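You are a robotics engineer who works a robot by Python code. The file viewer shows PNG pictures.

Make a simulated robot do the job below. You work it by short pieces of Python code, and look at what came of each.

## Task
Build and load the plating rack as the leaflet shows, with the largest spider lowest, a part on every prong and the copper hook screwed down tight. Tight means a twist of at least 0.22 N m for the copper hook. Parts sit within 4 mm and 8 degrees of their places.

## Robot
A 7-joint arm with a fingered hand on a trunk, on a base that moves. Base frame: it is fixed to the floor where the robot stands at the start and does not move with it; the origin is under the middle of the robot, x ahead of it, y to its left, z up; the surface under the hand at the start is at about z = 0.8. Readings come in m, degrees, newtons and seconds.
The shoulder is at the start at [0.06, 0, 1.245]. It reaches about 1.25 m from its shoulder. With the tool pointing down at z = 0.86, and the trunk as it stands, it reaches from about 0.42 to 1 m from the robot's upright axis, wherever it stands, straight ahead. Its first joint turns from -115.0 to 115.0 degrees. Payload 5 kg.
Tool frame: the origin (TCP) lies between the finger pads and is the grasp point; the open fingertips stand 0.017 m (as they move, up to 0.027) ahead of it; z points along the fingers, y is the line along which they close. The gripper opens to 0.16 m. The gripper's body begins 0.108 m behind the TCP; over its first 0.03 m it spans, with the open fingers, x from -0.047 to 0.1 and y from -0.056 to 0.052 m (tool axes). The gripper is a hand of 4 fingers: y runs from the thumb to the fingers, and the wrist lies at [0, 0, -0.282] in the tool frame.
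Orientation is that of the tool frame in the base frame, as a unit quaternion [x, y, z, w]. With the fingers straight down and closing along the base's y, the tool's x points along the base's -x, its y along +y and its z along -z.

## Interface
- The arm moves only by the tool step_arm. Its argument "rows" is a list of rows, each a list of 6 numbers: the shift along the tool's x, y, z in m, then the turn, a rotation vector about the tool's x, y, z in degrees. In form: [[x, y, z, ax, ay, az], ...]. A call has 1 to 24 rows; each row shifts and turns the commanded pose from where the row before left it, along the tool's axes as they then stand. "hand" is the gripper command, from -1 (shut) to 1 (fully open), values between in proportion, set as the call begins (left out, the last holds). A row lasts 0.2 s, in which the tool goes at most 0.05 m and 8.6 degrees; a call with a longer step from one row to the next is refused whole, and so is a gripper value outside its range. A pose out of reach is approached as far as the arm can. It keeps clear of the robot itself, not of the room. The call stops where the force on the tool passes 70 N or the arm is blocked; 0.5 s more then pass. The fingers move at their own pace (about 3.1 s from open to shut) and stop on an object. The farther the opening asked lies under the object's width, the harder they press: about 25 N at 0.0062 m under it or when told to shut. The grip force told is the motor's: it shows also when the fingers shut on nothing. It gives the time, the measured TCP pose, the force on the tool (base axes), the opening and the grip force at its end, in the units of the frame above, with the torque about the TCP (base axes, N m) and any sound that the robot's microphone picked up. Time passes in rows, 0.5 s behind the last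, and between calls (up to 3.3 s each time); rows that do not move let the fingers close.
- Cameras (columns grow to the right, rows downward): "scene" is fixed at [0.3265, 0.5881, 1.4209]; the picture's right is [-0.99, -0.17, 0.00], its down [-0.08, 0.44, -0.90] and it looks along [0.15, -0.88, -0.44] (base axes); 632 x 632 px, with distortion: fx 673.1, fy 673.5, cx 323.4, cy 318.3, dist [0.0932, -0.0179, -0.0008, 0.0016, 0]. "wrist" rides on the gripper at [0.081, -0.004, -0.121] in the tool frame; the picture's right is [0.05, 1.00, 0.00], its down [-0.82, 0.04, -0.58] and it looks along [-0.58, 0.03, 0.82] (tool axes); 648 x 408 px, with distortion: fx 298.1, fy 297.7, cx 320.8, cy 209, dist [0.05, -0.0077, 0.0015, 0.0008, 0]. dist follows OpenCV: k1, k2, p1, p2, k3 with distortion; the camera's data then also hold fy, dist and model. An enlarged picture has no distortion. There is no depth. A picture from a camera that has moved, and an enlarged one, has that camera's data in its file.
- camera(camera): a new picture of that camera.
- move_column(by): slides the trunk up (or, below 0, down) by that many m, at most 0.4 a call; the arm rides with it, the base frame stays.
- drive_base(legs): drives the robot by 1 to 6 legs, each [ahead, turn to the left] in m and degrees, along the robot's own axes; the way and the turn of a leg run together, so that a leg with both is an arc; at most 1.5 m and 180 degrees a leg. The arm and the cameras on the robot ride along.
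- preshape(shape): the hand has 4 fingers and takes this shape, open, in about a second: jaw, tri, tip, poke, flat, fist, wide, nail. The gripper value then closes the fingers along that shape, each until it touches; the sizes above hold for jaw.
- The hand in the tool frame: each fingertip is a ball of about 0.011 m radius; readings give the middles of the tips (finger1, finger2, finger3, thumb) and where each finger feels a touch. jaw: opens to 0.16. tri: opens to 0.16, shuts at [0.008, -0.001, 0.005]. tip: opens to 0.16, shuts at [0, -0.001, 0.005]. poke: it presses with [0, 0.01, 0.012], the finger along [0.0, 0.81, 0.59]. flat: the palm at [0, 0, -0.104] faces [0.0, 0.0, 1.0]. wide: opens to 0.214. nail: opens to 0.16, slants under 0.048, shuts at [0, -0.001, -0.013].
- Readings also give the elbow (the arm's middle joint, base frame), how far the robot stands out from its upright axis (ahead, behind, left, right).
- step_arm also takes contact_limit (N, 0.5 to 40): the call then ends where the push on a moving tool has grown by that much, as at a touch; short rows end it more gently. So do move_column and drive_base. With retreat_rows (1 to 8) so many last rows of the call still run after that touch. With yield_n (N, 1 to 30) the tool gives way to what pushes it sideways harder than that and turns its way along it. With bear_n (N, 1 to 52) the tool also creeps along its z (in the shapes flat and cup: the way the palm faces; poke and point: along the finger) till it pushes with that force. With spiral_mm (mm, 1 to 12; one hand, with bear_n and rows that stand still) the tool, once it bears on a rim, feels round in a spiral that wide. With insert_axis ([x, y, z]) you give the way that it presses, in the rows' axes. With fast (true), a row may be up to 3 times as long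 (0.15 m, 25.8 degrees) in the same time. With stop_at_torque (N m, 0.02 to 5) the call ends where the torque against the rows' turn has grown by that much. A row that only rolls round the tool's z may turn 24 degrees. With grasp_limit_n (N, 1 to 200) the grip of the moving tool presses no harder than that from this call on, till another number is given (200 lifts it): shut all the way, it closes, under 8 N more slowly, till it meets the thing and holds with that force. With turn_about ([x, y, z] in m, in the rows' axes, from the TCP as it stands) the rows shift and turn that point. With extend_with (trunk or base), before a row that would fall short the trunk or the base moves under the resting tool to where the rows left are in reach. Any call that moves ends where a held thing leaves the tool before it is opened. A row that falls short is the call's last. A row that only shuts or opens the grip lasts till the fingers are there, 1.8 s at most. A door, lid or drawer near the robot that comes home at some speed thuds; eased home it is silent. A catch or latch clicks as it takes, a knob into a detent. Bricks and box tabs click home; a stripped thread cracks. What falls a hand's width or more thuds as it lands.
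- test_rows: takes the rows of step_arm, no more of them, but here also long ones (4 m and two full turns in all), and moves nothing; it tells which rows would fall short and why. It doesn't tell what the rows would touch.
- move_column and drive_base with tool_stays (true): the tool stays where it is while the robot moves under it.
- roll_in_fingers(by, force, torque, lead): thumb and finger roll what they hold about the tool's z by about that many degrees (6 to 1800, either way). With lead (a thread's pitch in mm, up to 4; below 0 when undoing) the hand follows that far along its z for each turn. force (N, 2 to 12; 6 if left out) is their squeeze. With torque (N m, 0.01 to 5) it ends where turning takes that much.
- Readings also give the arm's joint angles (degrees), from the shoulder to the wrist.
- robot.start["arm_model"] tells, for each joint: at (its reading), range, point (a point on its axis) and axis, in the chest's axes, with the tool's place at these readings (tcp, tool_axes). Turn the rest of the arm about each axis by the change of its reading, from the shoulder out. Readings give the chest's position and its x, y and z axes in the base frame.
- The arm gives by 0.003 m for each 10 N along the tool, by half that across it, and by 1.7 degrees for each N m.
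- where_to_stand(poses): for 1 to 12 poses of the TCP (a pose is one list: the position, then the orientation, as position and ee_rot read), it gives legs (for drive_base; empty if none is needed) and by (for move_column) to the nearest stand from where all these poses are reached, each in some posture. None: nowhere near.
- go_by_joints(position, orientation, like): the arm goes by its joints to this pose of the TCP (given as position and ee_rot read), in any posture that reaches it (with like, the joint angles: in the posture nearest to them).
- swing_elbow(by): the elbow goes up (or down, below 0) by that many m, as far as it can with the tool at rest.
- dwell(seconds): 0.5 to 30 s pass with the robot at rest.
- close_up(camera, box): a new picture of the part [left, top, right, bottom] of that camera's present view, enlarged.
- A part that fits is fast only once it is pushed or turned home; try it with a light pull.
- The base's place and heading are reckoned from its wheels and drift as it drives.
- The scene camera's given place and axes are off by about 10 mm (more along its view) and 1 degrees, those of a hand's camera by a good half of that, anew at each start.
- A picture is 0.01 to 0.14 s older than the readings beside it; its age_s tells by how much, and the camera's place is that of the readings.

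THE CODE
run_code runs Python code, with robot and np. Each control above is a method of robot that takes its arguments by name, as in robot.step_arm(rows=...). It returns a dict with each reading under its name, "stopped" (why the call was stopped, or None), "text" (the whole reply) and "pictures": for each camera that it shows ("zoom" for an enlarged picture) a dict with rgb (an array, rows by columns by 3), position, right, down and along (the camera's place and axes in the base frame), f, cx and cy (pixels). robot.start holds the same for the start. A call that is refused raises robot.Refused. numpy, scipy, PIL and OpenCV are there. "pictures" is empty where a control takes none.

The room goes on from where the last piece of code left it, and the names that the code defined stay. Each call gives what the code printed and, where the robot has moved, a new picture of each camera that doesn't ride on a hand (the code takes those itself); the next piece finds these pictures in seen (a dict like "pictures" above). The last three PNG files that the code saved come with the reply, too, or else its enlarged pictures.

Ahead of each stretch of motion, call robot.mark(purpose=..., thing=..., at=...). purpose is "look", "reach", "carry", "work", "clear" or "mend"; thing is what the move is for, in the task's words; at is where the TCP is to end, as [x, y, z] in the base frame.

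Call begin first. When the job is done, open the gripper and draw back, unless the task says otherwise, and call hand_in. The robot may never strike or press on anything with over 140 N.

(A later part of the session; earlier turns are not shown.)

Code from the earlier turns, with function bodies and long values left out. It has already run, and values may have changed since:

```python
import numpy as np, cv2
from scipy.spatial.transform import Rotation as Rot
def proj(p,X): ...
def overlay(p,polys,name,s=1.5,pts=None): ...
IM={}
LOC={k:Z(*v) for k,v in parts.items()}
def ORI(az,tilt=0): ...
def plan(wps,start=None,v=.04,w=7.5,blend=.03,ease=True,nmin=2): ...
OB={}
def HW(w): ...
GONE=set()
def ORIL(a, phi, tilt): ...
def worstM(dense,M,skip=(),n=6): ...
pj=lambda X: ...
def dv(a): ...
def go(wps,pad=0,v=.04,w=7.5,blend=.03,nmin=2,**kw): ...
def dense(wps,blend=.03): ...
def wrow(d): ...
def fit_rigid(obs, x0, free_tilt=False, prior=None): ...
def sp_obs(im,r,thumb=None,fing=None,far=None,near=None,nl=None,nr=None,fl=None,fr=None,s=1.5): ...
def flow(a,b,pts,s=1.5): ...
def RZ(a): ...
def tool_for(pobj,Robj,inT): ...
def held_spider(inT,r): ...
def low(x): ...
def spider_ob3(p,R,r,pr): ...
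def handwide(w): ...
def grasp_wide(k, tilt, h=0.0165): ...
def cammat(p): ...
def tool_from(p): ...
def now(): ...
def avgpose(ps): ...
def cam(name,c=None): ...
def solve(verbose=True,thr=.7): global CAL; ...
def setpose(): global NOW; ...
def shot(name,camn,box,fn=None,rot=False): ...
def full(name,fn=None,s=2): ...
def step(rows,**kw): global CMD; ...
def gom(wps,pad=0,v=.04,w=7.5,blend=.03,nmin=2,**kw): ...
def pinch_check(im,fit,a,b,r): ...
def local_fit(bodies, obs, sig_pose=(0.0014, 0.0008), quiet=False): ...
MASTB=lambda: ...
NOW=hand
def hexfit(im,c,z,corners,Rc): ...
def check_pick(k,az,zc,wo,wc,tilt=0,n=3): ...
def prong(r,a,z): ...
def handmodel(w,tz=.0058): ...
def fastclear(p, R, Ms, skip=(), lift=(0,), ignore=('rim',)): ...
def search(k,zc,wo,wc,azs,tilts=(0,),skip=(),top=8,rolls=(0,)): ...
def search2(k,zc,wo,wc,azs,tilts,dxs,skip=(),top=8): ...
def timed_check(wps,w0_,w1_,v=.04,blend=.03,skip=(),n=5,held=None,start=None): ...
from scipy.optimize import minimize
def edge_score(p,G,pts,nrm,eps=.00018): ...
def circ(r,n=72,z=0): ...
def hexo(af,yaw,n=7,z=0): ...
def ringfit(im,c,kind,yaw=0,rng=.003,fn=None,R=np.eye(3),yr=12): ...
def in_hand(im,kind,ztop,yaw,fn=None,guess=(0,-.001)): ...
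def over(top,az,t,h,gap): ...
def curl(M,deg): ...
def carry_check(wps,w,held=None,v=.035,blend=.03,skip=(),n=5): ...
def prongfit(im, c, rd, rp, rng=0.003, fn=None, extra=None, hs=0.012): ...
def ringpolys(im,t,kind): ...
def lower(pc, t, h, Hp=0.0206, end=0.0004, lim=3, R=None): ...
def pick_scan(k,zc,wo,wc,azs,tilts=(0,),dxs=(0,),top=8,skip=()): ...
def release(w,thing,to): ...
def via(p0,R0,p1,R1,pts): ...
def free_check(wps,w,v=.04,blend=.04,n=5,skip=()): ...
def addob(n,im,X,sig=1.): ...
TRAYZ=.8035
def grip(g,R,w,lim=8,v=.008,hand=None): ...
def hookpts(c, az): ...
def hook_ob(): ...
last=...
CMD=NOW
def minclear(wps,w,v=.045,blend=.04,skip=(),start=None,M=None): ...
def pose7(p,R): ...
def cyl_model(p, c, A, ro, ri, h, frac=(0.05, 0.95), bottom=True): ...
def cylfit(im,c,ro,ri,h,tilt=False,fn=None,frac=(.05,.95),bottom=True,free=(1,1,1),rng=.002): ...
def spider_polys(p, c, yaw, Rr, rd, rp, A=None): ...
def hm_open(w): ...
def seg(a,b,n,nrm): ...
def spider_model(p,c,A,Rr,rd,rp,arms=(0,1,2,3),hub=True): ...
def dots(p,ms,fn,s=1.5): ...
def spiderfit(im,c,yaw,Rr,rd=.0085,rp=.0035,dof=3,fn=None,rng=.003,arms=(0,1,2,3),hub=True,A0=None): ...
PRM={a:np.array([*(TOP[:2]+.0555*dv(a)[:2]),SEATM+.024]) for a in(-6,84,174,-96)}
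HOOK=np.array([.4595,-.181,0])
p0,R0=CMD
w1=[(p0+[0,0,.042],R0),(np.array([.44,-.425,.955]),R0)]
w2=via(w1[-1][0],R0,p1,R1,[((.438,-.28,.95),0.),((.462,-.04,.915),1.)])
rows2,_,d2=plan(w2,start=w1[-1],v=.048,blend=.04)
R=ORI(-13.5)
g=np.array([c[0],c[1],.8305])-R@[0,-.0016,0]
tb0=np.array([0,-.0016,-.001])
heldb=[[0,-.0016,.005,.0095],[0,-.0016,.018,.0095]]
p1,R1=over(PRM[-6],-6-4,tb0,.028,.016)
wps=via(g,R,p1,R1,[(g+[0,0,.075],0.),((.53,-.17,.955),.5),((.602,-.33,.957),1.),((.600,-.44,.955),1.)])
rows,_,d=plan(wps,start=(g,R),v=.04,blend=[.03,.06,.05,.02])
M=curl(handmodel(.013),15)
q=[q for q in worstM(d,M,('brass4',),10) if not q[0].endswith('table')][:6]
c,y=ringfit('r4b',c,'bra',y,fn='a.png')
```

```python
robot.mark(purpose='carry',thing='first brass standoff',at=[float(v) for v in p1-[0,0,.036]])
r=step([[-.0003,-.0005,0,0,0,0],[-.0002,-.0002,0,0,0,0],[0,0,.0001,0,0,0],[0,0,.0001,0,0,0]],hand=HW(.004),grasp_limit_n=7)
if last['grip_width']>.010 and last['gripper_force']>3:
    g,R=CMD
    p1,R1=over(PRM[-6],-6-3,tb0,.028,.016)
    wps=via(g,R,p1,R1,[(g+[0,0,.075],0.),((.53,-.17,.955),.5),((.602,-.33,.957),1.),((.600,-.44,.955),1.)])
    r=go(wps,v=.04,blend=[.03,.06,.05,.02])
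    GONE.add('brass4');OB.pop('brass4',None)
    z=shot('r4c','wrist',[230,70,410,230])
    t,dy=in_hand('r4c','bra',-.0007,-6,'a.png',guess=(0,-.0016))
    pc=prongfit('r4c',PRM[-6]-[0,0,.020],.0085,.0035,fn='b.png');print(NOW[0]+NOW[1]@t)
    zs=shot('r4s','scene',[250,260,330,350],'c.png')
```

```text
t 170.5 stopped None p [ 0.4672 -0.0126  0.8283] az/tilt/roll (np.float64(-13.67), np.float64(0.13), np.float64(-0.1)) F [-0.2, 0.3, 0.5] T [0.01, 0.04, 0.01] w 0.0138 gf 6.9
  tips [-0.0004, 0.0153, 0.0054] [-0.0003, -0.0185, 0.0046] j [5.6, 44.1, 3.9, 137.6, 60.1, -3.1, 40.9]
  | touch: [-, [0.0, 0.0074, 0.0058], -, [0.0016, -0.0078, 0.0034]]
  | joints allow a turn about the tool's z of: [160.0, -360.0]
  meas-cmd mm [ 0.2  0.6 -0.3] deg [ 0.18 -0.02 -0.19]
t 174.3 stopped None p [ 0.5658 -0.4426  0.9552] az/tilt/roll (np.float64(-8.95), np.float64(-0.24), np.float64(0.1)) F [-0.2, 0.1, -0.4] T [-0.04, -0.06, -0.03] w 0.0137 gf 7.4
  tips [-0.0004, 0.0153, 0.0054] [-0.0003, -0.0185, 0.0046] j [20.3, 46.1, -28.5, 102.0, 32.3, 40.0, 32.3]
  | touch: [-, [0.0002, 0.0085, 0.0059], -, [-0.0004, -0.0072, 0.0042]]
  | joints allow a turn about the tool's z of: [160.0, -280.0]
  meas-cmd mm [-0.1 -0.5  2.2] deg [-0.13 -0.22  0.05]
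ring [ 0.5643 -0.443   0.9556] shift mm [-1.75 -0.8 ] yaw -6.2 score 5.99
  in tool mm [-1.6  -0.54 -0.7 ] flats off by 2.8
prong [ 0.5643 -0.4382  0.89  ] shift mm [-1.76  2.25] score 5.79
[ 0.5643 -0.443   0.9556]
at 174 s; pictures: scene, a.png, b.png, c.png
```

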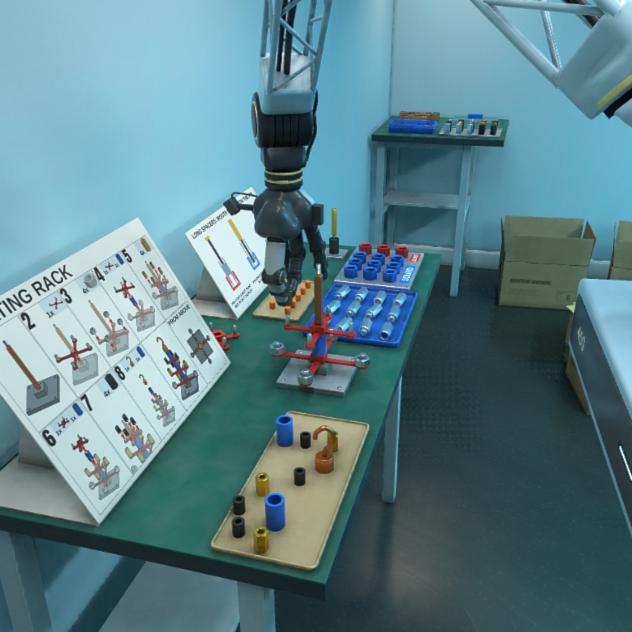

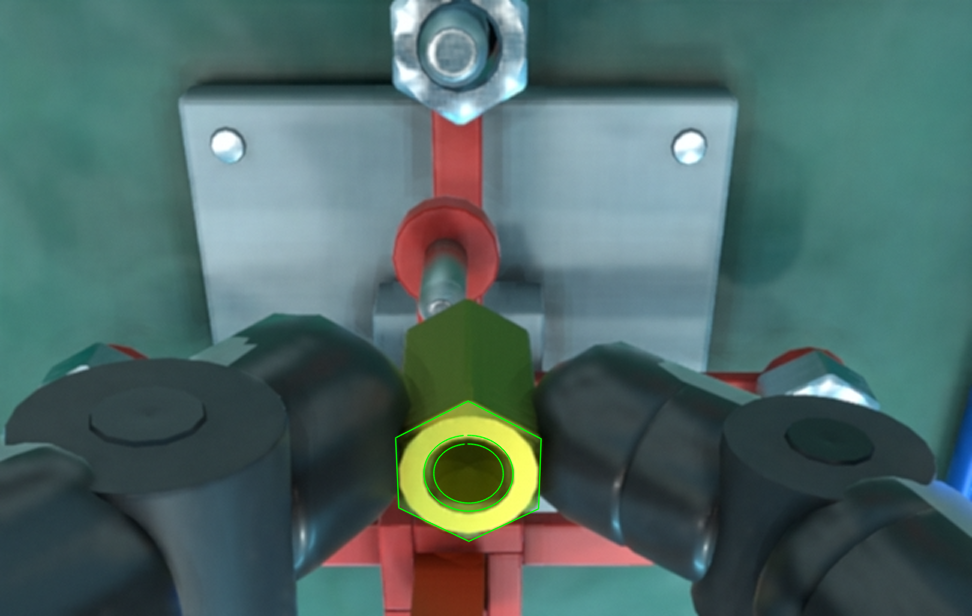

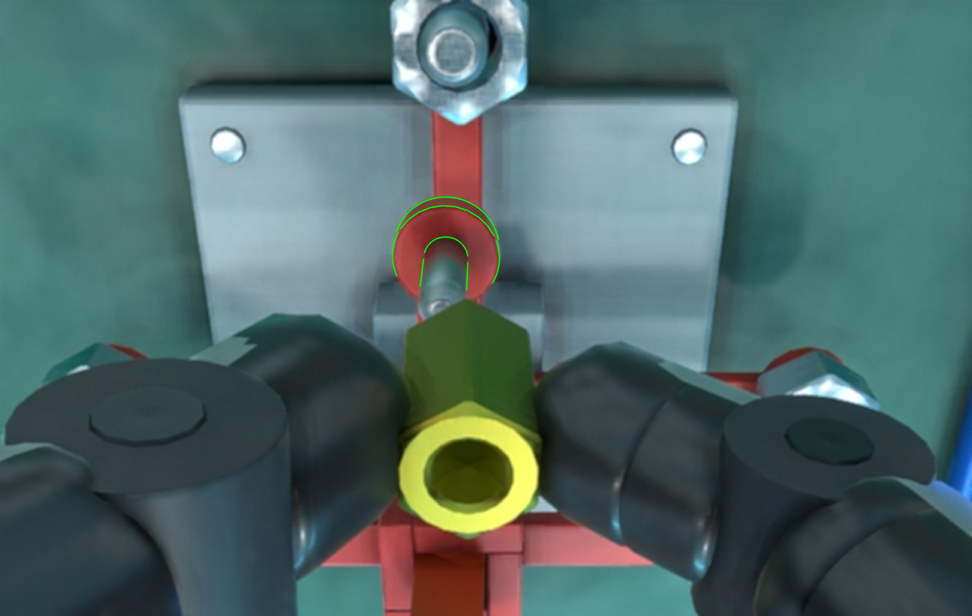

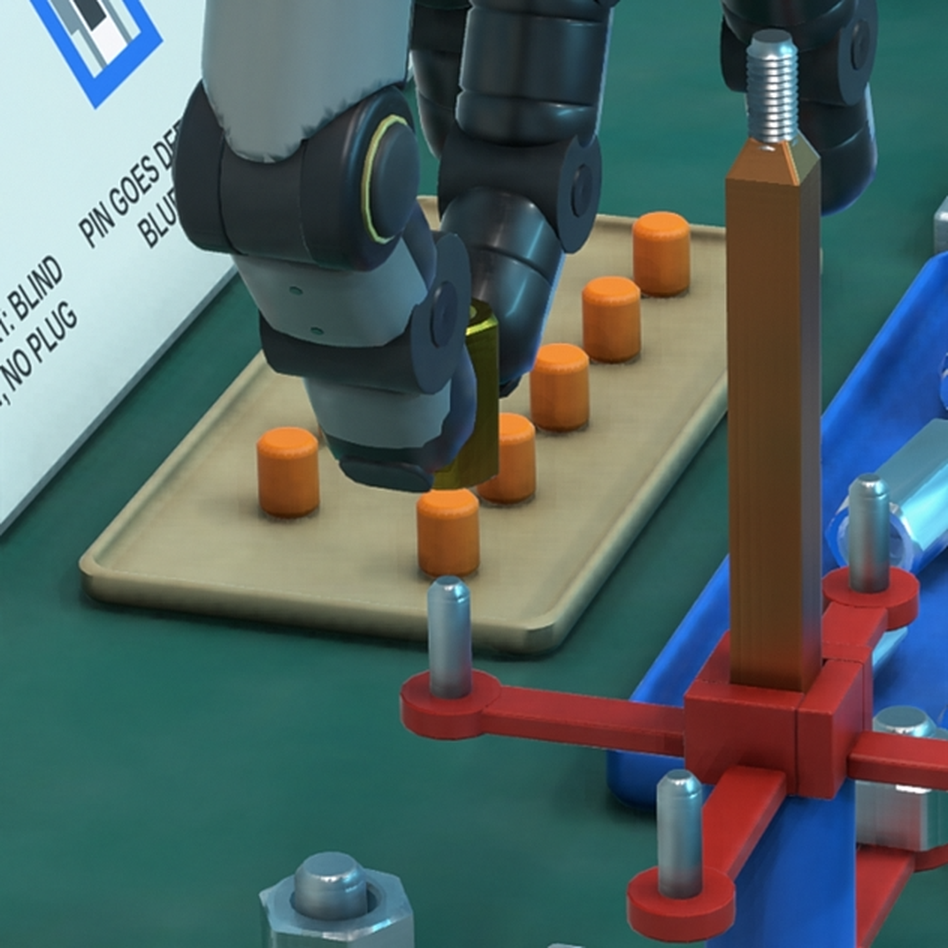

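```python
def hex_model(p,c,A,af=.016,h=.028,ri=.0047,rt=.0077,side=(.45,.95)):
    cl=A.T@(p['position']-c);Rc=af/np.sqrt(3);ms=[circ(ri,36),circ(rt,36)]
    vis=[dv(30+60*k)@(cl-dv(30+60*k)*af/2)>0 for k in range(6)]
    up=np.array([0,0,1.])
    for k in range(6):
        a,b=dv(60*k)*Rc,dv(60*k+60)*Rc
        if vis[k]: ms.append(seg(a+(b-a)*.1-up*h,a+(b-a)*.9-up*h,10,dv(30+60*k)))
        if vis[k]!=vis[k-1] or vis[k]:
            n=np.cross(up,cl);n/=np.linalg.norm(n);ms.append(seg(a-up*h*side[0],a-up*h*side[1],10 if vis[k]!=vis[k-1] else 5,n))
    return [(c+m[0]@A.T,m[1]@A.T) for m in ms]
def hexfit(im,c,yaw,tilt=False,fn=None,rng=.002,depth=True,side=(.45,.95),yr=(-6,0,6)):
    p=cam(im);G=cv2.GaussianBlur(p['rgb'].astype(np.float32),(0,0),.9);c=np.array(c,float)
    al=(c-p['position']);al/=np.linalg.norm(al)
    def get(x):
        x=np.r_[x,np.zeros(6-len(x))];return c+.001*(np.array([x[0],x[1],0])+al*x[3]),Rot.from_rotvec(np.radians([x[4],x[5],0])).as_matrix()@RZ(yaw+x[2])
    def pts(x):
        ms=hex_model(p,*get(x),side=side);return np.vstack([m[0] for m in ms]),np.vstack([m[1] for m in ms])
    gs=np.arange(-rng,rng+1e-9,.0003);best=None
    for yy in yr:
        Pm,Nm=pts([0,0,yy]);b=max((edge_score(p,G,Pm+[a,b,0],Nm,.0003),a*1000,b*1000,yy) for a in gs for b in gs);best=b if best is None or b>best else best
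    n=6 if tilt else(4 if depth else 3);x0=np.r_[best[1:],np.zeros(n-3)]
    for e in(.0003,.00015):
        s=minimize(lambda x:-edge_score(p,G,*pts(x),e),x0,method='Nelder-Mead',options=dict(initial_simplex=x0+np.vstack([np.zeros(n),np.diag([.2,.2,2,1.5,1,1][:n])]),xatol=.02,fatol=1e-3));x0=s.x
    cc,A=get(s.x)
    if fn: dots(p,hex_model(p,cc,A,side=side),fn)
    pp,RR=IM[im]['pose']
    print('hex',np.round(cc,4),'yaw',round(yaw+s.x[2],1),'lean',np.round(np.degrees(A[:2,2]),2),'score',round(-s.fun,2),'in tool',np.round(RR.T@(cc-pp)*1000,2));return cc,A
z=shot('r4d','wrist',[270,120,370,220])
c0=NOW[0]+NOW[1]@t
ch,Ah=hexfit('r4d',c0,-6,fn='a.png')
ch2,Ah2=hexfit('r4d',c0,-6,fn='b.png',tilt=True)
_=hexfit('r4b',c,49.4,fn='c.png',side=(.1,.95))
_=hexfit('r4b',c,49.4,side=(.1,.95),depth=False)
```

```text
hex [ 0.5647 -0.4429  0.957 ] yaw -2.3 lean [0. 0.] score 6.21 in tool [-1.19 -0.69 -2.1 ]
hex [ 0.5654 -0.4432  0.958 ] yaw -6.2 lean [ 0.18 -1.53] score 6.77 in tool [-0.53 -0.49 -3.06]
hex [ 0.4668 -0.0115  0.8309] yaw 52.9 lean [0. 0.] score 5.09 in tool [-1.32 -1.96 -0.04]
hex [ 0.4672 -0.0116  0.8315] yaw 53.0 lean [0. 0.] score 5.08 in tool [-1.   -1.96 -0.69]
at 174 s; pictures: a.png, b.png, c.png
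```

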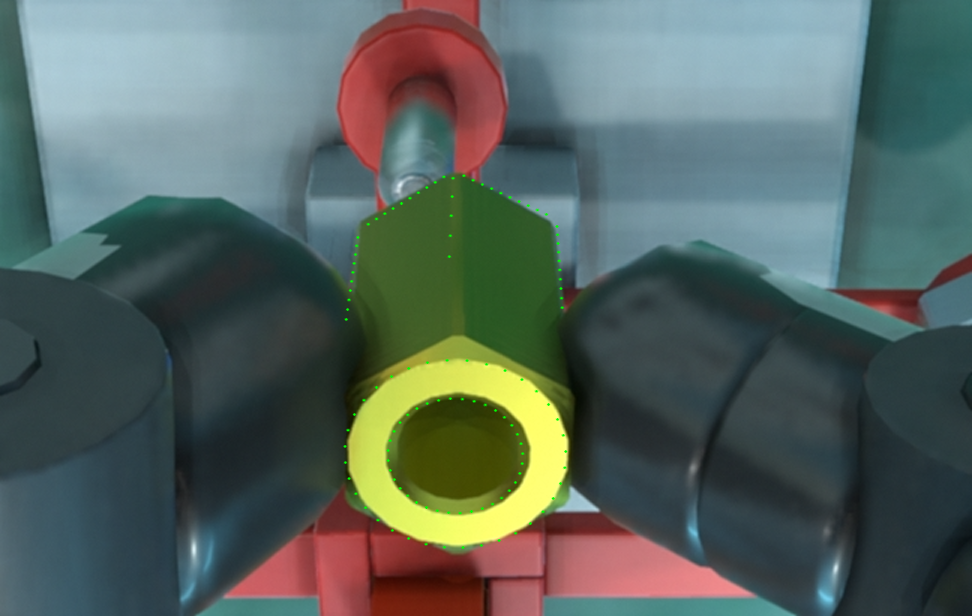

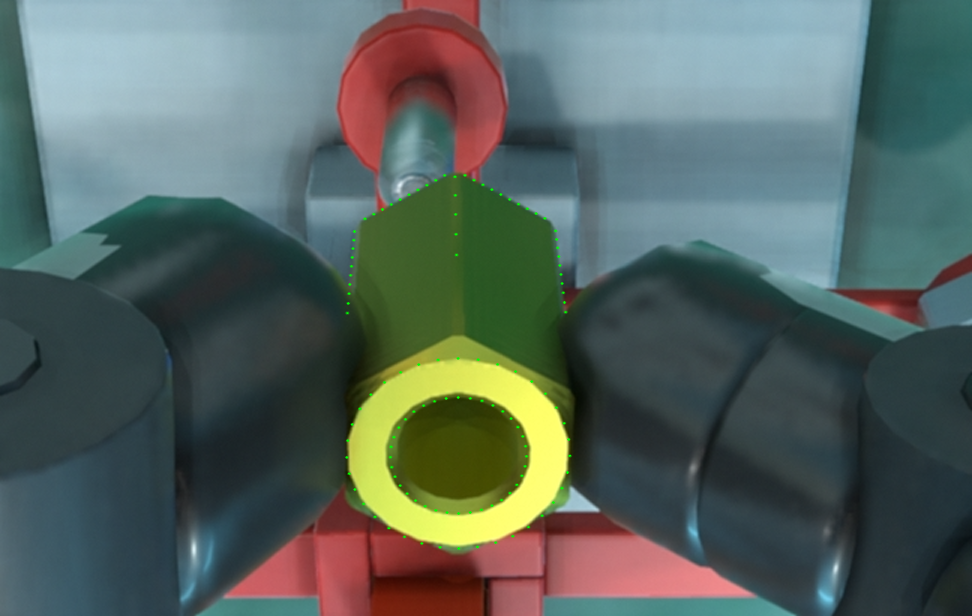

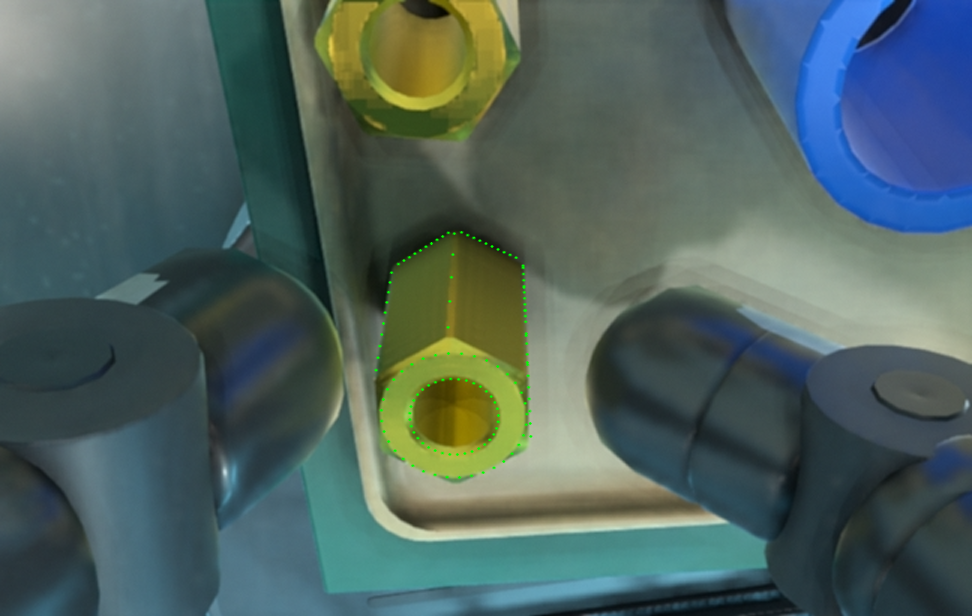

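```python
te=np.array([-.0007,-.0012,-.0023])
r=lower(pc+[.0002,0,.0007],te,.028,Hp=.020,end=-.0003,lim=3)
z=shot('r4e','wrist',[250,100,390,230])
ch,Ah=hexfit('r4e',NOW[0]+NOW[1]@te,-6,fn='a.png',tilt=True)
zs=shot('r4t','scene',[250,270,330,360],'c.png')
```

```text
t 177.0 stopped None p [ 0.5645 -0.4384  0.9148] az/tilt/roll (np.float64(-8.95), np.float64(-0.12), np.float64(0.11)) F [2.1, -0.4, 1.0] T [-0.01, 0.01, 0.0] w 0.0138 gf 7.1
  tips [-0.0004, 0.0153, 0.0054] [-0.0003, -0.0185, 0.0046] j [20.9, 49.1, -27.1, 102.4, 34.9, 36.8, 30.6]
  | mean force: [1.38, -0.27, 0.68]
  | touch: [-, [0.0001, 0.0075, 0.005], -, [-0.0001, -0.0083, 0.0035]]
  | joints allow a turn about the tool's z of: [160.0, -280.0]
  meas-cmd mm [-0.5 -0.6  0.6] deg [-0.12 -0.11  0.05]
hex [ 0.5649 -0.438   0.9193] yaw -4.6 lean [ 0.21 -0.89] score 6.45 in tool [-0.25 -0.58 -3.37]
at 177 s; pictures: scene, a.png, c.png
```

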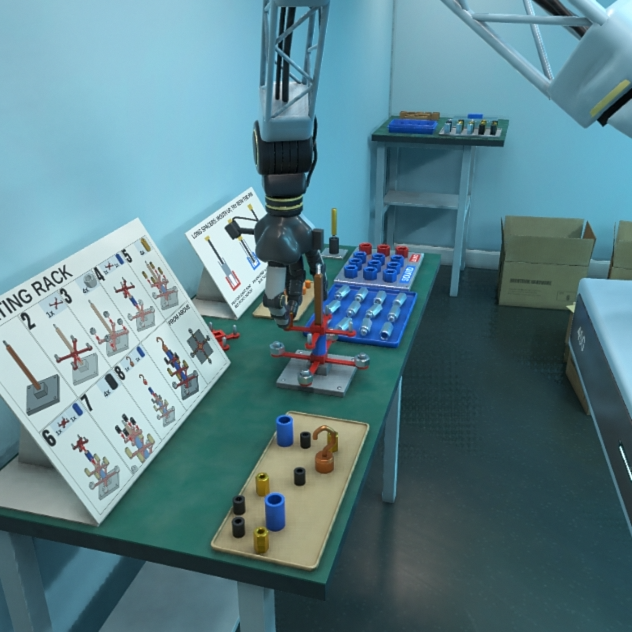

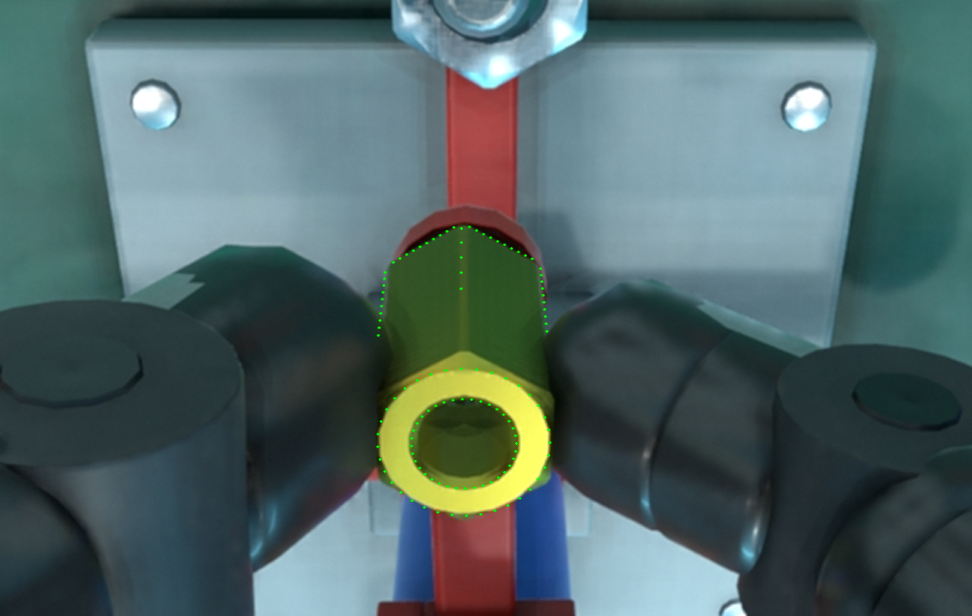

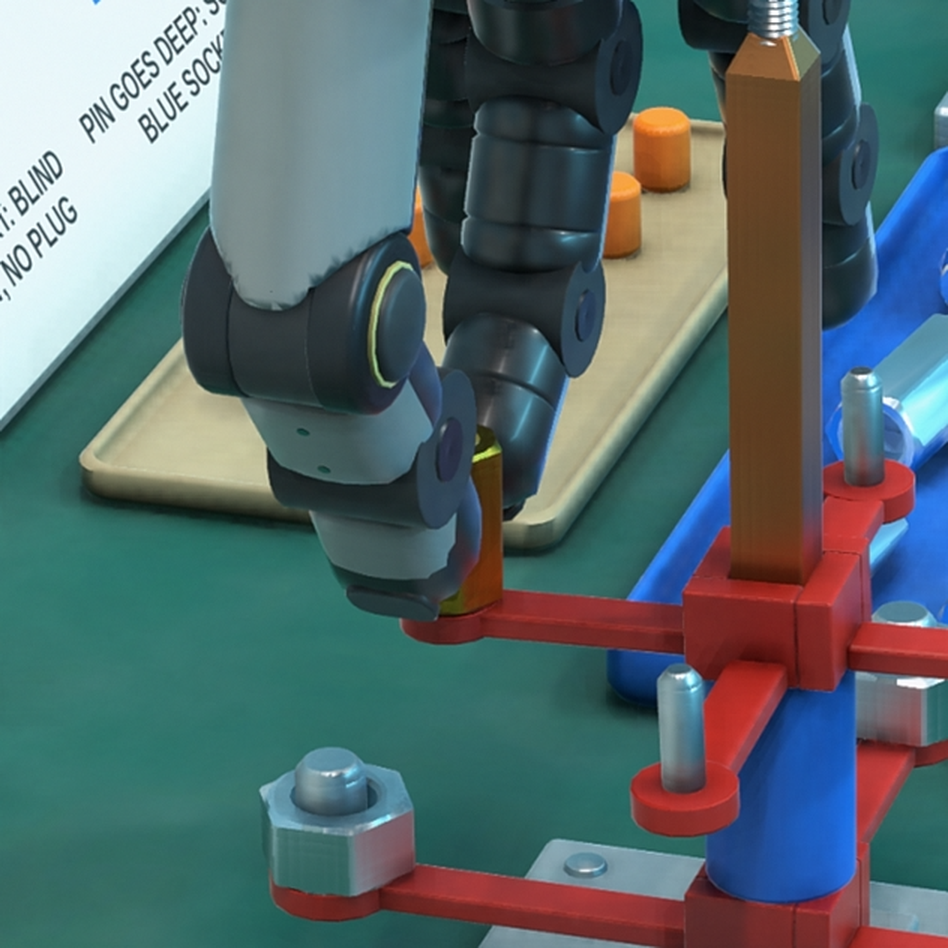

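```python
release(.025,'first brass standoff',NOW[0]+[0,0,.04])
OB['b-6']=[(PRM[-6][0],PRM[-6][1],.0093,.89,.9185)]
p0,R0=CMD
R1=ORI(45);p1=np.array([*LOC['brass1'][:2],.885])-R1@[0,-.0015,0]
wps=via(p0,R0,p1,R1,[(p0+[0,0,.04],0.),((.585,-.39,.96),.3),((.56,-.31,.955),.7),((.465,-.232,.925),1.)])
rows=free_check(wps,.025,v=.04,n=8)
print([q for q in worstM(([p1-[0,0,z] for z in(0,.02,.04,.054)],[R1]*4),handmodel(.024),('brass1',),6)])
```

```text
t 178.7 stopped None p [ 0.5653 -0.4392  0.9149] az/tilt/roll (np.float64(-8.95), np.float64(-0.12), np.float64(0.11)) F [-0.1, -0.6, 0.4] T [0.01, 0.04, 0.01] w 0.0252 gf 0.0
  tips [0.0002, 0.0227, 0.006] [-0.0002, -0.0249, 0.0042] j [20.9, 49.1, -27.1, 102.5, 34.9, 36.8, 30.5]
  | mean force: [0.57, -0.2, 0.26]
  | joints allow a turn about the tool's z of: [160.0, -280.0]
  meas-cmd mm [ 0.3 -1.4  0.7] deg [-0.12 -0.11  0.05]
12 rows [('f2-b-6', 0.7), ('th-b-6', 5.8), ('f2-Mr', 6.5), ('th-Mr', 11.6), ('th-hook', 12.9), ('palm-mast', 13.8), ('f3-mast', 25.9), ('f3-Mr', 30.3)]
[('th-hook', 5.6), ('f3-n84', 5.9), ('f2-blk1', 9.2), ('f3-Lr', 9.3), ('th-rim', 11.0), ('th-table', 11.5)]
at 179 s; pictures: scene
```

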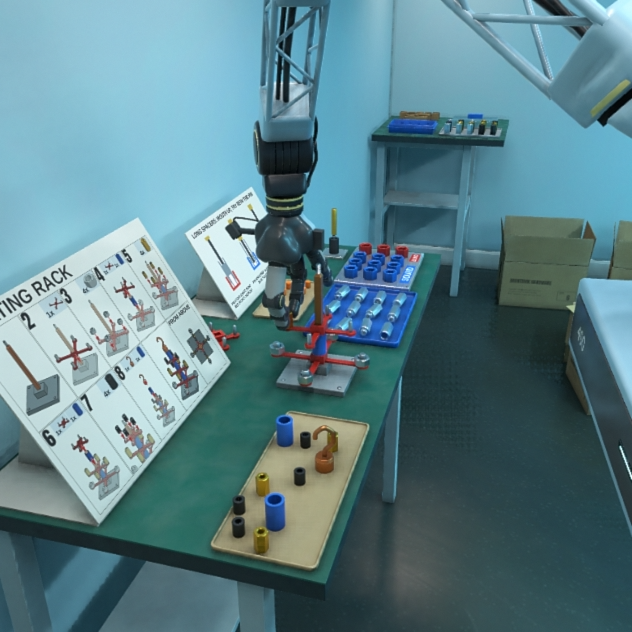

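```python
robot.mark(purpose='reach',thing='second brass standoff',at=[float(p1[0]),float(p1[1]),.831])
r=step(rows,hand=HW(.025))
z=shot('r1a','wrist',[170,40,440,240])
c,A=hexfit('r1a',[*LOC['brass1'][:2],TRAYZ+.028],38,fn='a.png',depth=False,rng=.003,side=(.1,.95));y=np.degrees(np.arctan2(A[1,0],A[0,0]))
im=full('wrist','w.png')
zs=shot('r1s','scene',[270,370,370,480],'c.png')
```

```text
t 181.5 stopped None p [ 0.4542 -0.2242  0.8864] az/tilt/roll (np.float64(44.92), np.float64(0.17), np.float64(-0.19)) F [-0.1, 0.1, -0.8] T [0.01, -0.01, 0.01] w 0.025 gf 0.0
  tips [0.0002, 0.0227, 0.006] [-0.0002, -0.0249, 0.0042] j [23.5, 37.6, -6.8, 133.3, 23.7, 10.2, -7.0]
  | joints allow a turn about the tool's z of: [230.0, -260.0]
  meas-cmd mm [0.9 0.2 1.4] deg [ 0.02  0.26 -0.08]
hex [ 0.4508 -0.2221  0.8315] yaw 39.6 lean [0. 0.] score 4.48 in tool [-1.39 -4.24 54.9 ]
at 182 s; pictures: scene, a.png, w.png, c.png
```

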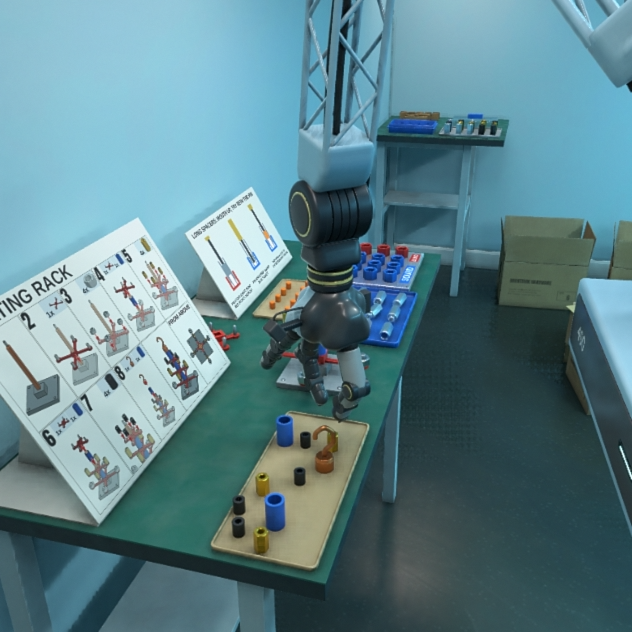

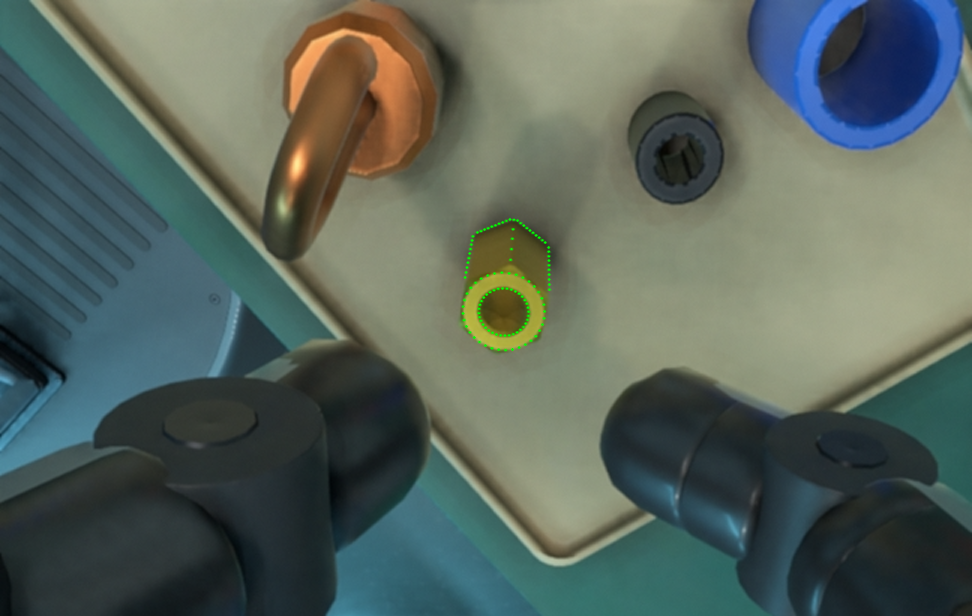

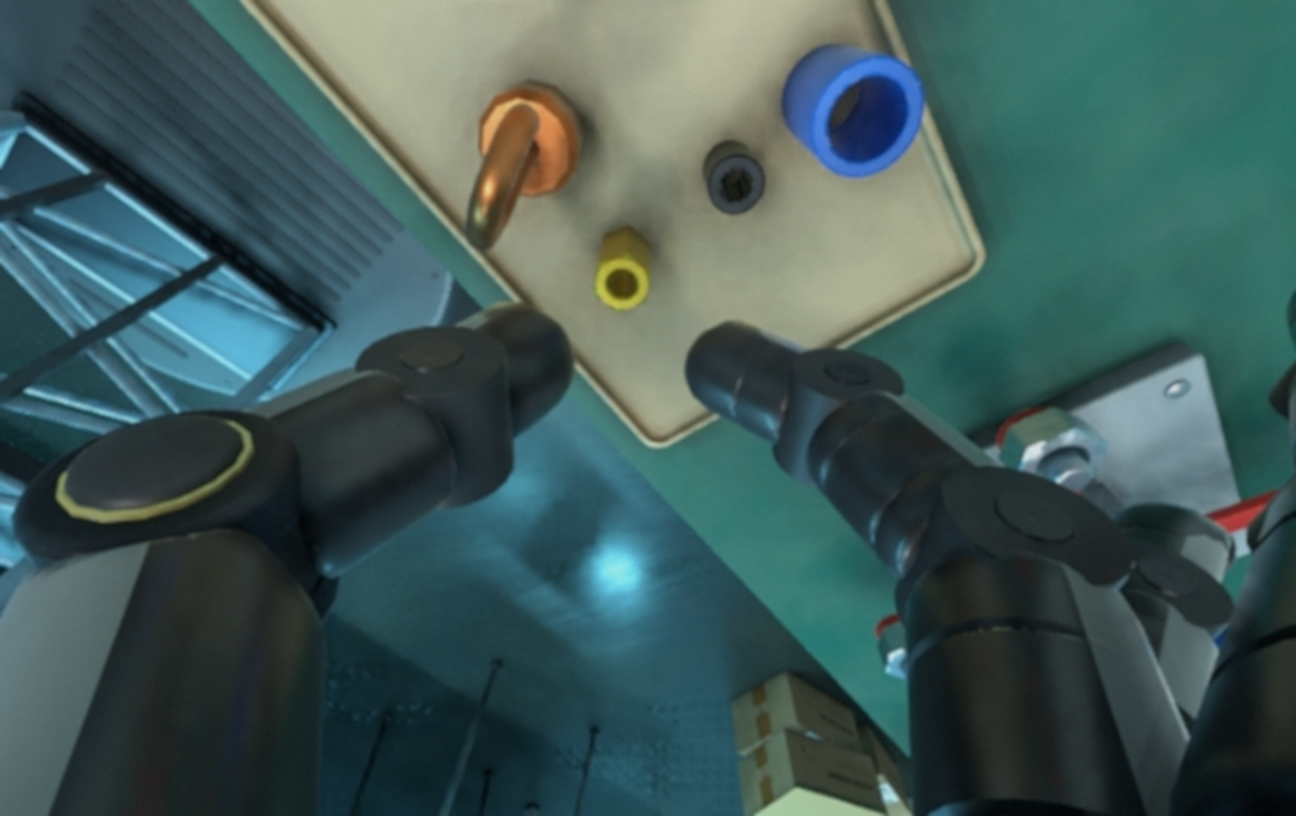

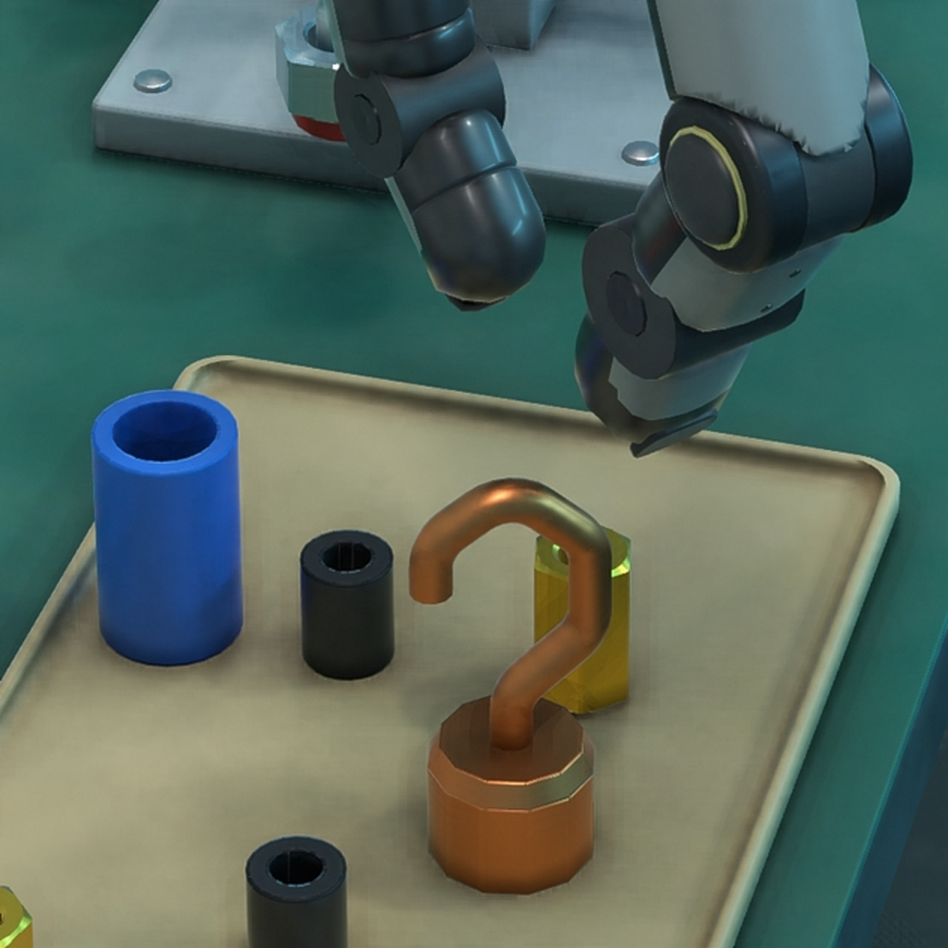

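```python
WIRE=np.array([(0,.0215),(0,.030),(-.0135,.045),(-.0135,.058),(-.007,.068),(0,.070),(.007,.067),(.0135,.058),(.0135,.051)])
def hook_polys(p,c,az):
    W=np.array([c+s*dv(az)+[0,0,z] for s,z in WIRE])
    return [proj(p,W)]+[proj(p,c+[0,0,z]+circ(r,49)[0]) for r,z in((.0135,0),(.0135,.018),(.0118,.0215))]
hc=np.array([.4585,-.1800,TRAYZ])
overlay(cam('r1a'),hook_polys(cam('r1a'),hc,33),'a.png');overlay(cam('r1s'),hook_polys(cam('r1s'),hc+[.0012,-.001,0],33),'b.png')
```

```text
at 182 s; pictures: a.png, b.png
```

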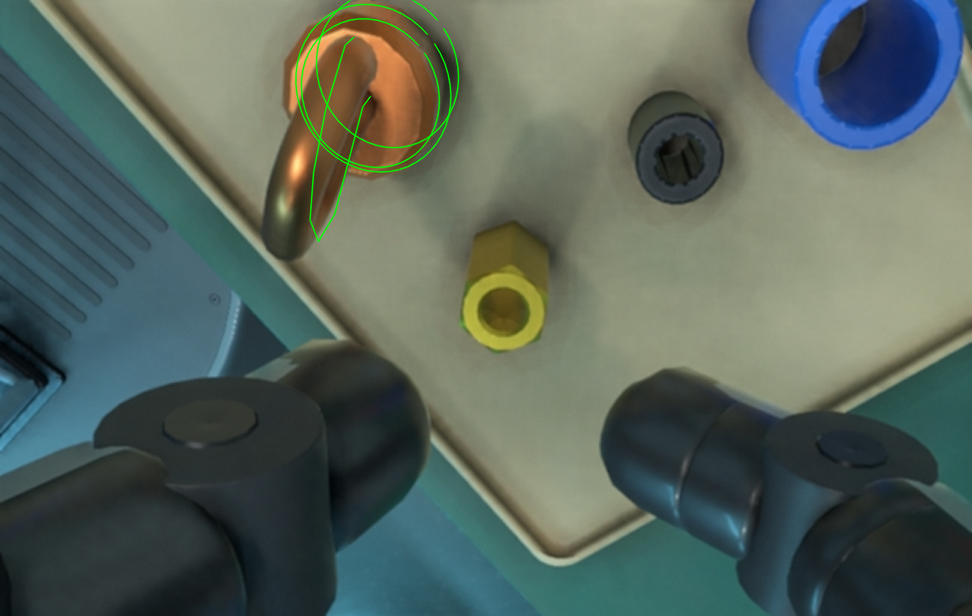

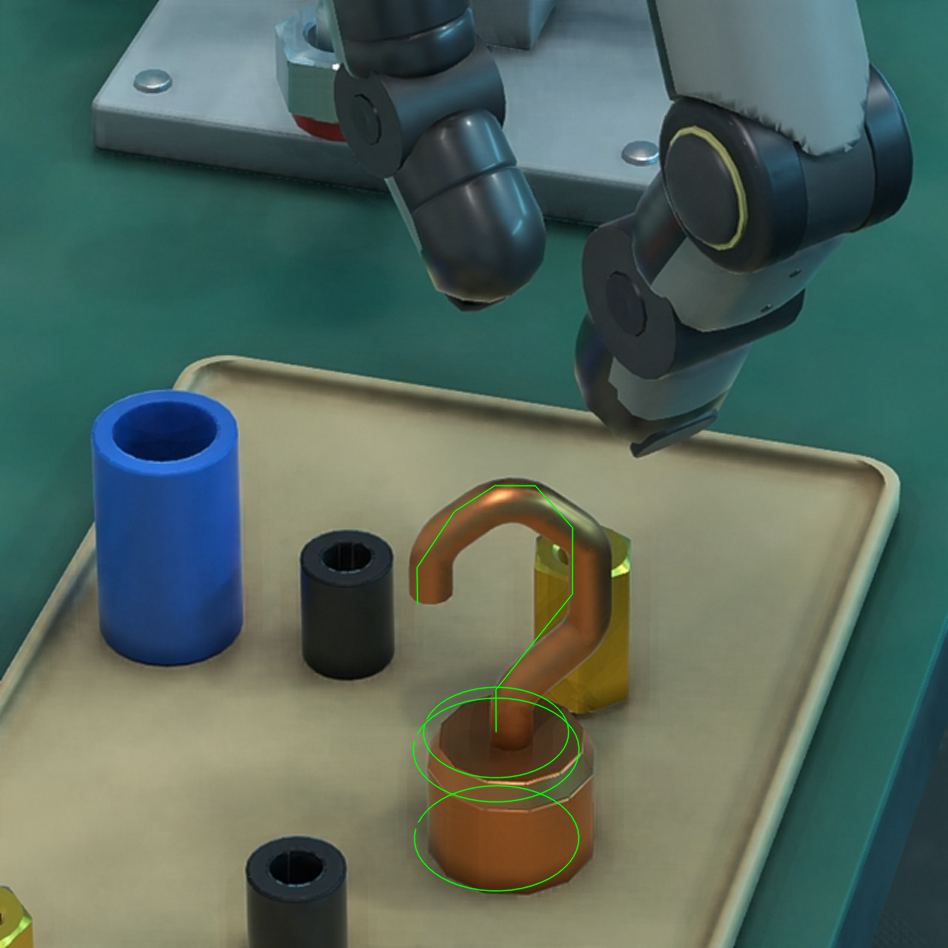

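```python
def hook_ob(az=27):
    o=[(HOOK[0],HOOK[1],.0138,.8,.8245)]
    for s,z in((-.0135,.061),(-.007,.070),(0,.072),(.007,.069),(.0135,.061)): c=HOOK+s*dv(az);o.append((c[0],c[1],.0035,.82,TRAYZ+z))
    return o
hc=np.array([.4560,-.1787,TRAYZ]);overlay(cam('r1a'),hook_polys(cam('r1a'),hc,27),'a.png')
HOOK=hc*[1,1,0];OB['hook']=hook_ob()
for az in(42,45,48):
    R=ORI(az);g=np.array([c[0],c[1],.831])-R@[0,-.0016,0]
    print(az,[q for q in worstM(([g+[0,0,z] for z in(0,.01,.02,.03,.04,.054)],[R]*6),handmodel(.024),('brass1',),3)],[q for q in worstM(([g,g+[0,0,.01]],[R]*2),curl(handmodel(.013),12),('brass1',),3)])
```

```text
42 [('th-hook', 3.4), ('f3-n84', 6.1), ('f3-Lr', 9.5)] [('th-hook', 3.4), ('f1-rim', 11.5), ('th-table', 11.5)]
45 [('th-hook', 5.0), ('f3-n84', 7.3), ('f2-blk1', 9.7)] [('th-hook', 5.1), ('f1-blue2', 8.9), ('f2-blk1', 11.1)]
48 [('th-hook', 6.7), ('f2-blk1', 8.4), ('th-rim', 9.4)] [('f1-blue2', 5.9), ('th-hook', 6.7), ('f2-blk1', 10.1)]
at 182 s; pictures: a.png
```

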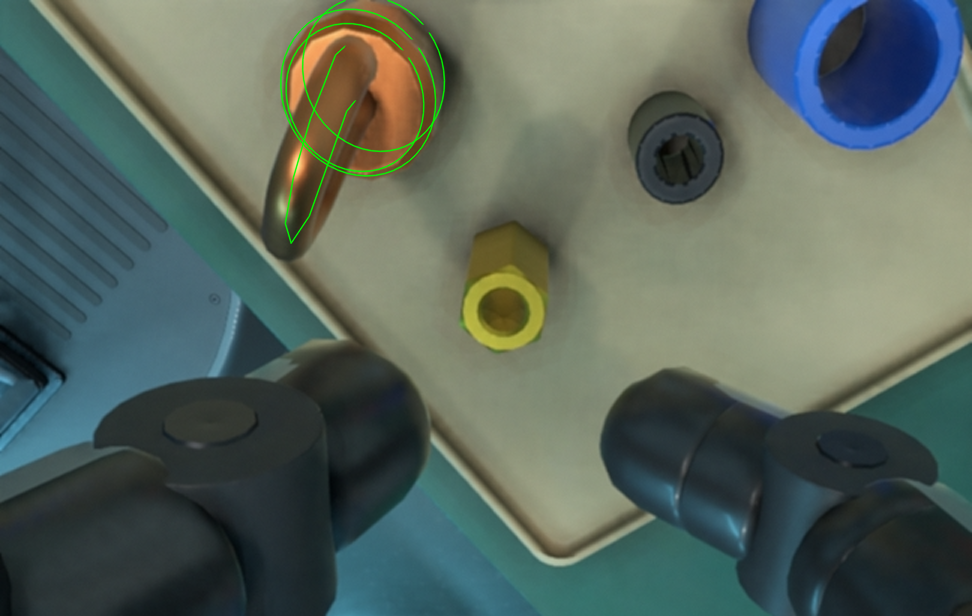

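```python
R=ORI(44.5);g=np.array([c[0],c[1],.8305])-R@[0,-.0016,0]
r=gom([(g+[0,0,.03],R),(g,R)],v=.016,blend=.01)
z=shot('r1b','wrist',[250,100,390,230])
c,A=hexfit('r1b',c,y,fn='a.png',depth=False,side=(.1,.95));y=np.degrees(np.arctan2(A[1,0],A[0,0]))
tb0=np.array([0,-.0012,-.0015])
p1,R1=over(PRM[-96],54+3,tb0,.028,.016)
g,R=CMD
wps=via(g,R,p1,R1,[(g+[0,0,.075],0.),((.47,-.29,1.062),.4),((.503,-.49,1.062),1.)])
rows,_,d=plan(wps,start=(g,R),v=.04,blend=[.03,.06,.04]);M=curl(handmodel(.013),15);M['held']=np.array(heldb)
q=[q for q in worstM(d,M,('brass1',),10) if not q[0].endswith('table')][:7];print(len(rows),q)
```

```text
t 183.3 stopped None p [ 0.4515 -0.2233  0.8297] az/tilt/roll (np.float64(44.77), np.float64(0.17), np.float64(0.42)) F [-0.1, 0.8, 1.6] T [-0.27, -0.12, 0.09] w 0.025 gf 0.2
  tips [0.0002, 0.0227, 0.006] [-0.0002, -0.0249, 0.0042] j [27.9, 44.8, -1.9, 132.3, 24.3, 2.8, -8.2]
  | touch: [-, -, [-0.0368, 0.1355, -0.0144], -]
  | joints allow a turn about the tool's z of: [230.0, -260.0]
  meas-cmd mm [1.  0.3 0.6] deg [-0.33 -0.02  0.12]
hex [ 0.45   -0.2229  0.8315] yaw 38.6 lean [0. 0.] score 5.73 in tool [-0.45 -1.77 -1.29]
15 [('f1-blue2', 4.4), ('th-hook', 6.3), ('f1-rim', 6.6), ('f3-rim', 8.8), ('th-rim', 11.3)]
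at 183 s; pictures: scene, a.png
```

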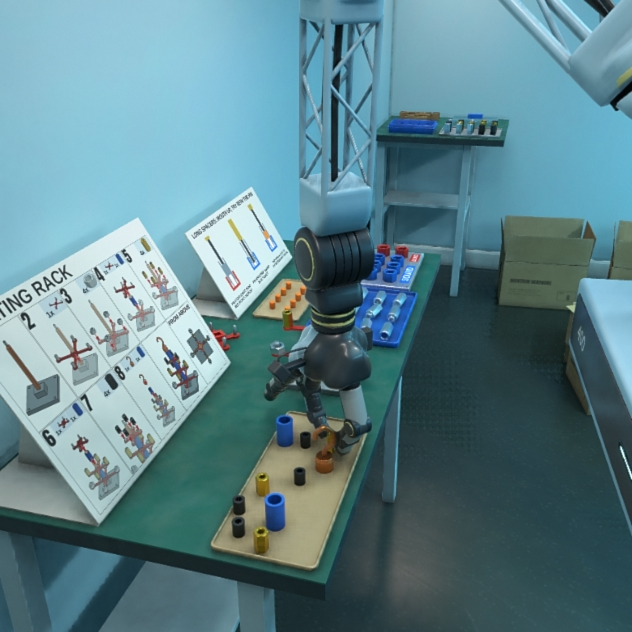

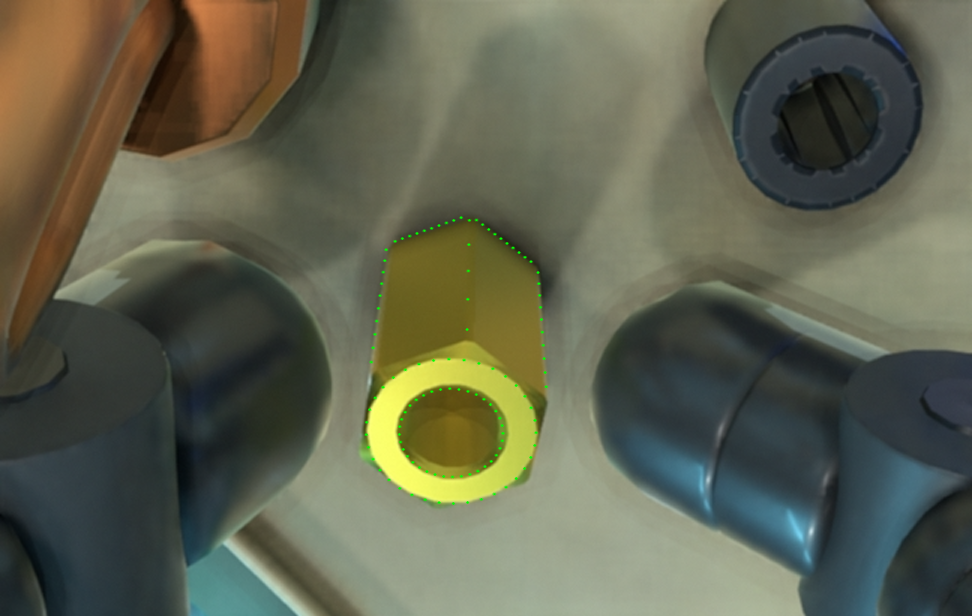

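```python
robot.mark(purpose='carry',thing='second brass standoff',at=[float(v) for v in p1-[0,0,.036]])
r=step([[0,-.0002,-.0005,0,0,0],[0,-.0002,-.0003,0,0,0],[0,0,-.0001,0,0,0],[0,0,-.0001,0,0,0]],hand=HW(.004),grasp_limit_n=7)
if last['grip_width']>.010 and last['gripper_force']>3:
    g,R=CMD
    p1,R1=over(PRM[-96],54+5,tb0,.028,.016)
    wps=via(g,R,p1,R1,[(g+[0,0,.075],0.),((.47,-.29,1.062),.4),((.503,-.49,1.062),1.)])
    r=go(wps,v=.04,blend=[.03,.06,.04])
    GONE.add('brass1');OB.pop('brass1',None)
    z=shot('r1c','wrist',[250,80,390,230])
    ch,Ah=hexfit('r1c',NOW[0]+NOW[1]@tb0,54,fn='a.png',tilt=True)
    pc=prongfit('r1c',PRM[-96]-[0,0,.020],.0085,.0035,fn='b.png',rng=.004);print(ch-Ah[:,2]*.028-pc)
    zs=shot('r1t','scene',[260,260,380,400],'c.png')
```

```text
t 185.2 stopped None p [ 0.4508 -0.2237  0.83  ] az/tilt/roll (np.float64(44.82), np.float64(0.2), np.float64(0.79)) F [0.4, 0.2, 2.7] T [-0.04, 0.01, 0.0] w 0.0118 gf 7.0
  tips [0.0, 0.0161, 0.0058] [-0.0001, -0.0174, 0.0035] j [27.9, 44.7, -1.8, 132.6, 24.2, 2.2, -8.3]
  | touch: [-, [0.0003, 0.008, 0.0063], -, [-0.0008, -0.0079, 0.0039]]
  | joints allow a turn about the tool's z of: [230.0, -260.0]
  meas-cmd mm [ 0.6 -0.4 -0.1] deg [-0.61 -0.26  0.17]
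t 188.6 stopped None p [ 0.5054 -0.4903  0.9527] az/tilt/roll (np.float64(58.82), np.float64(-0.04), np.float64(0.16)) F [0.1, -1.0, -0.4] T [-0.03, -0.01, 0.01] w 0.0117 gf 6.8
  tips [0.0, 0.0161, 0.0058] [-0.0001, -0.0174, 0.0035] j [37.0, 42.6, -14.3, 103.7, 16.8, 35.7, -30.2]
  | touch: [-, [-0.0005, 0.0083, 0.0056], -, [-0.001, -0.0077, 0.0042]]
  | joints allow a turn about the tool's z of: [240.0, -200.0]
  meas-cmd mm [-0.7  0.2  0.2] deg [-0.04 -0.16 -0.18]
hex [ 0.5057 -0.4899  0.9536] yaw 56.1 lean [ 1.99 -0.26] score 5.35 in tool [ 0.79 -0.55 -0.83]
prong [ 0.5036 -0.4901  0.89  ] shift mm [-1.51 -0.17] score 5.42
[0.0011 0.0003 0.0356]
at 189 s; pictures: scene, a.png, b.png, c.png
```

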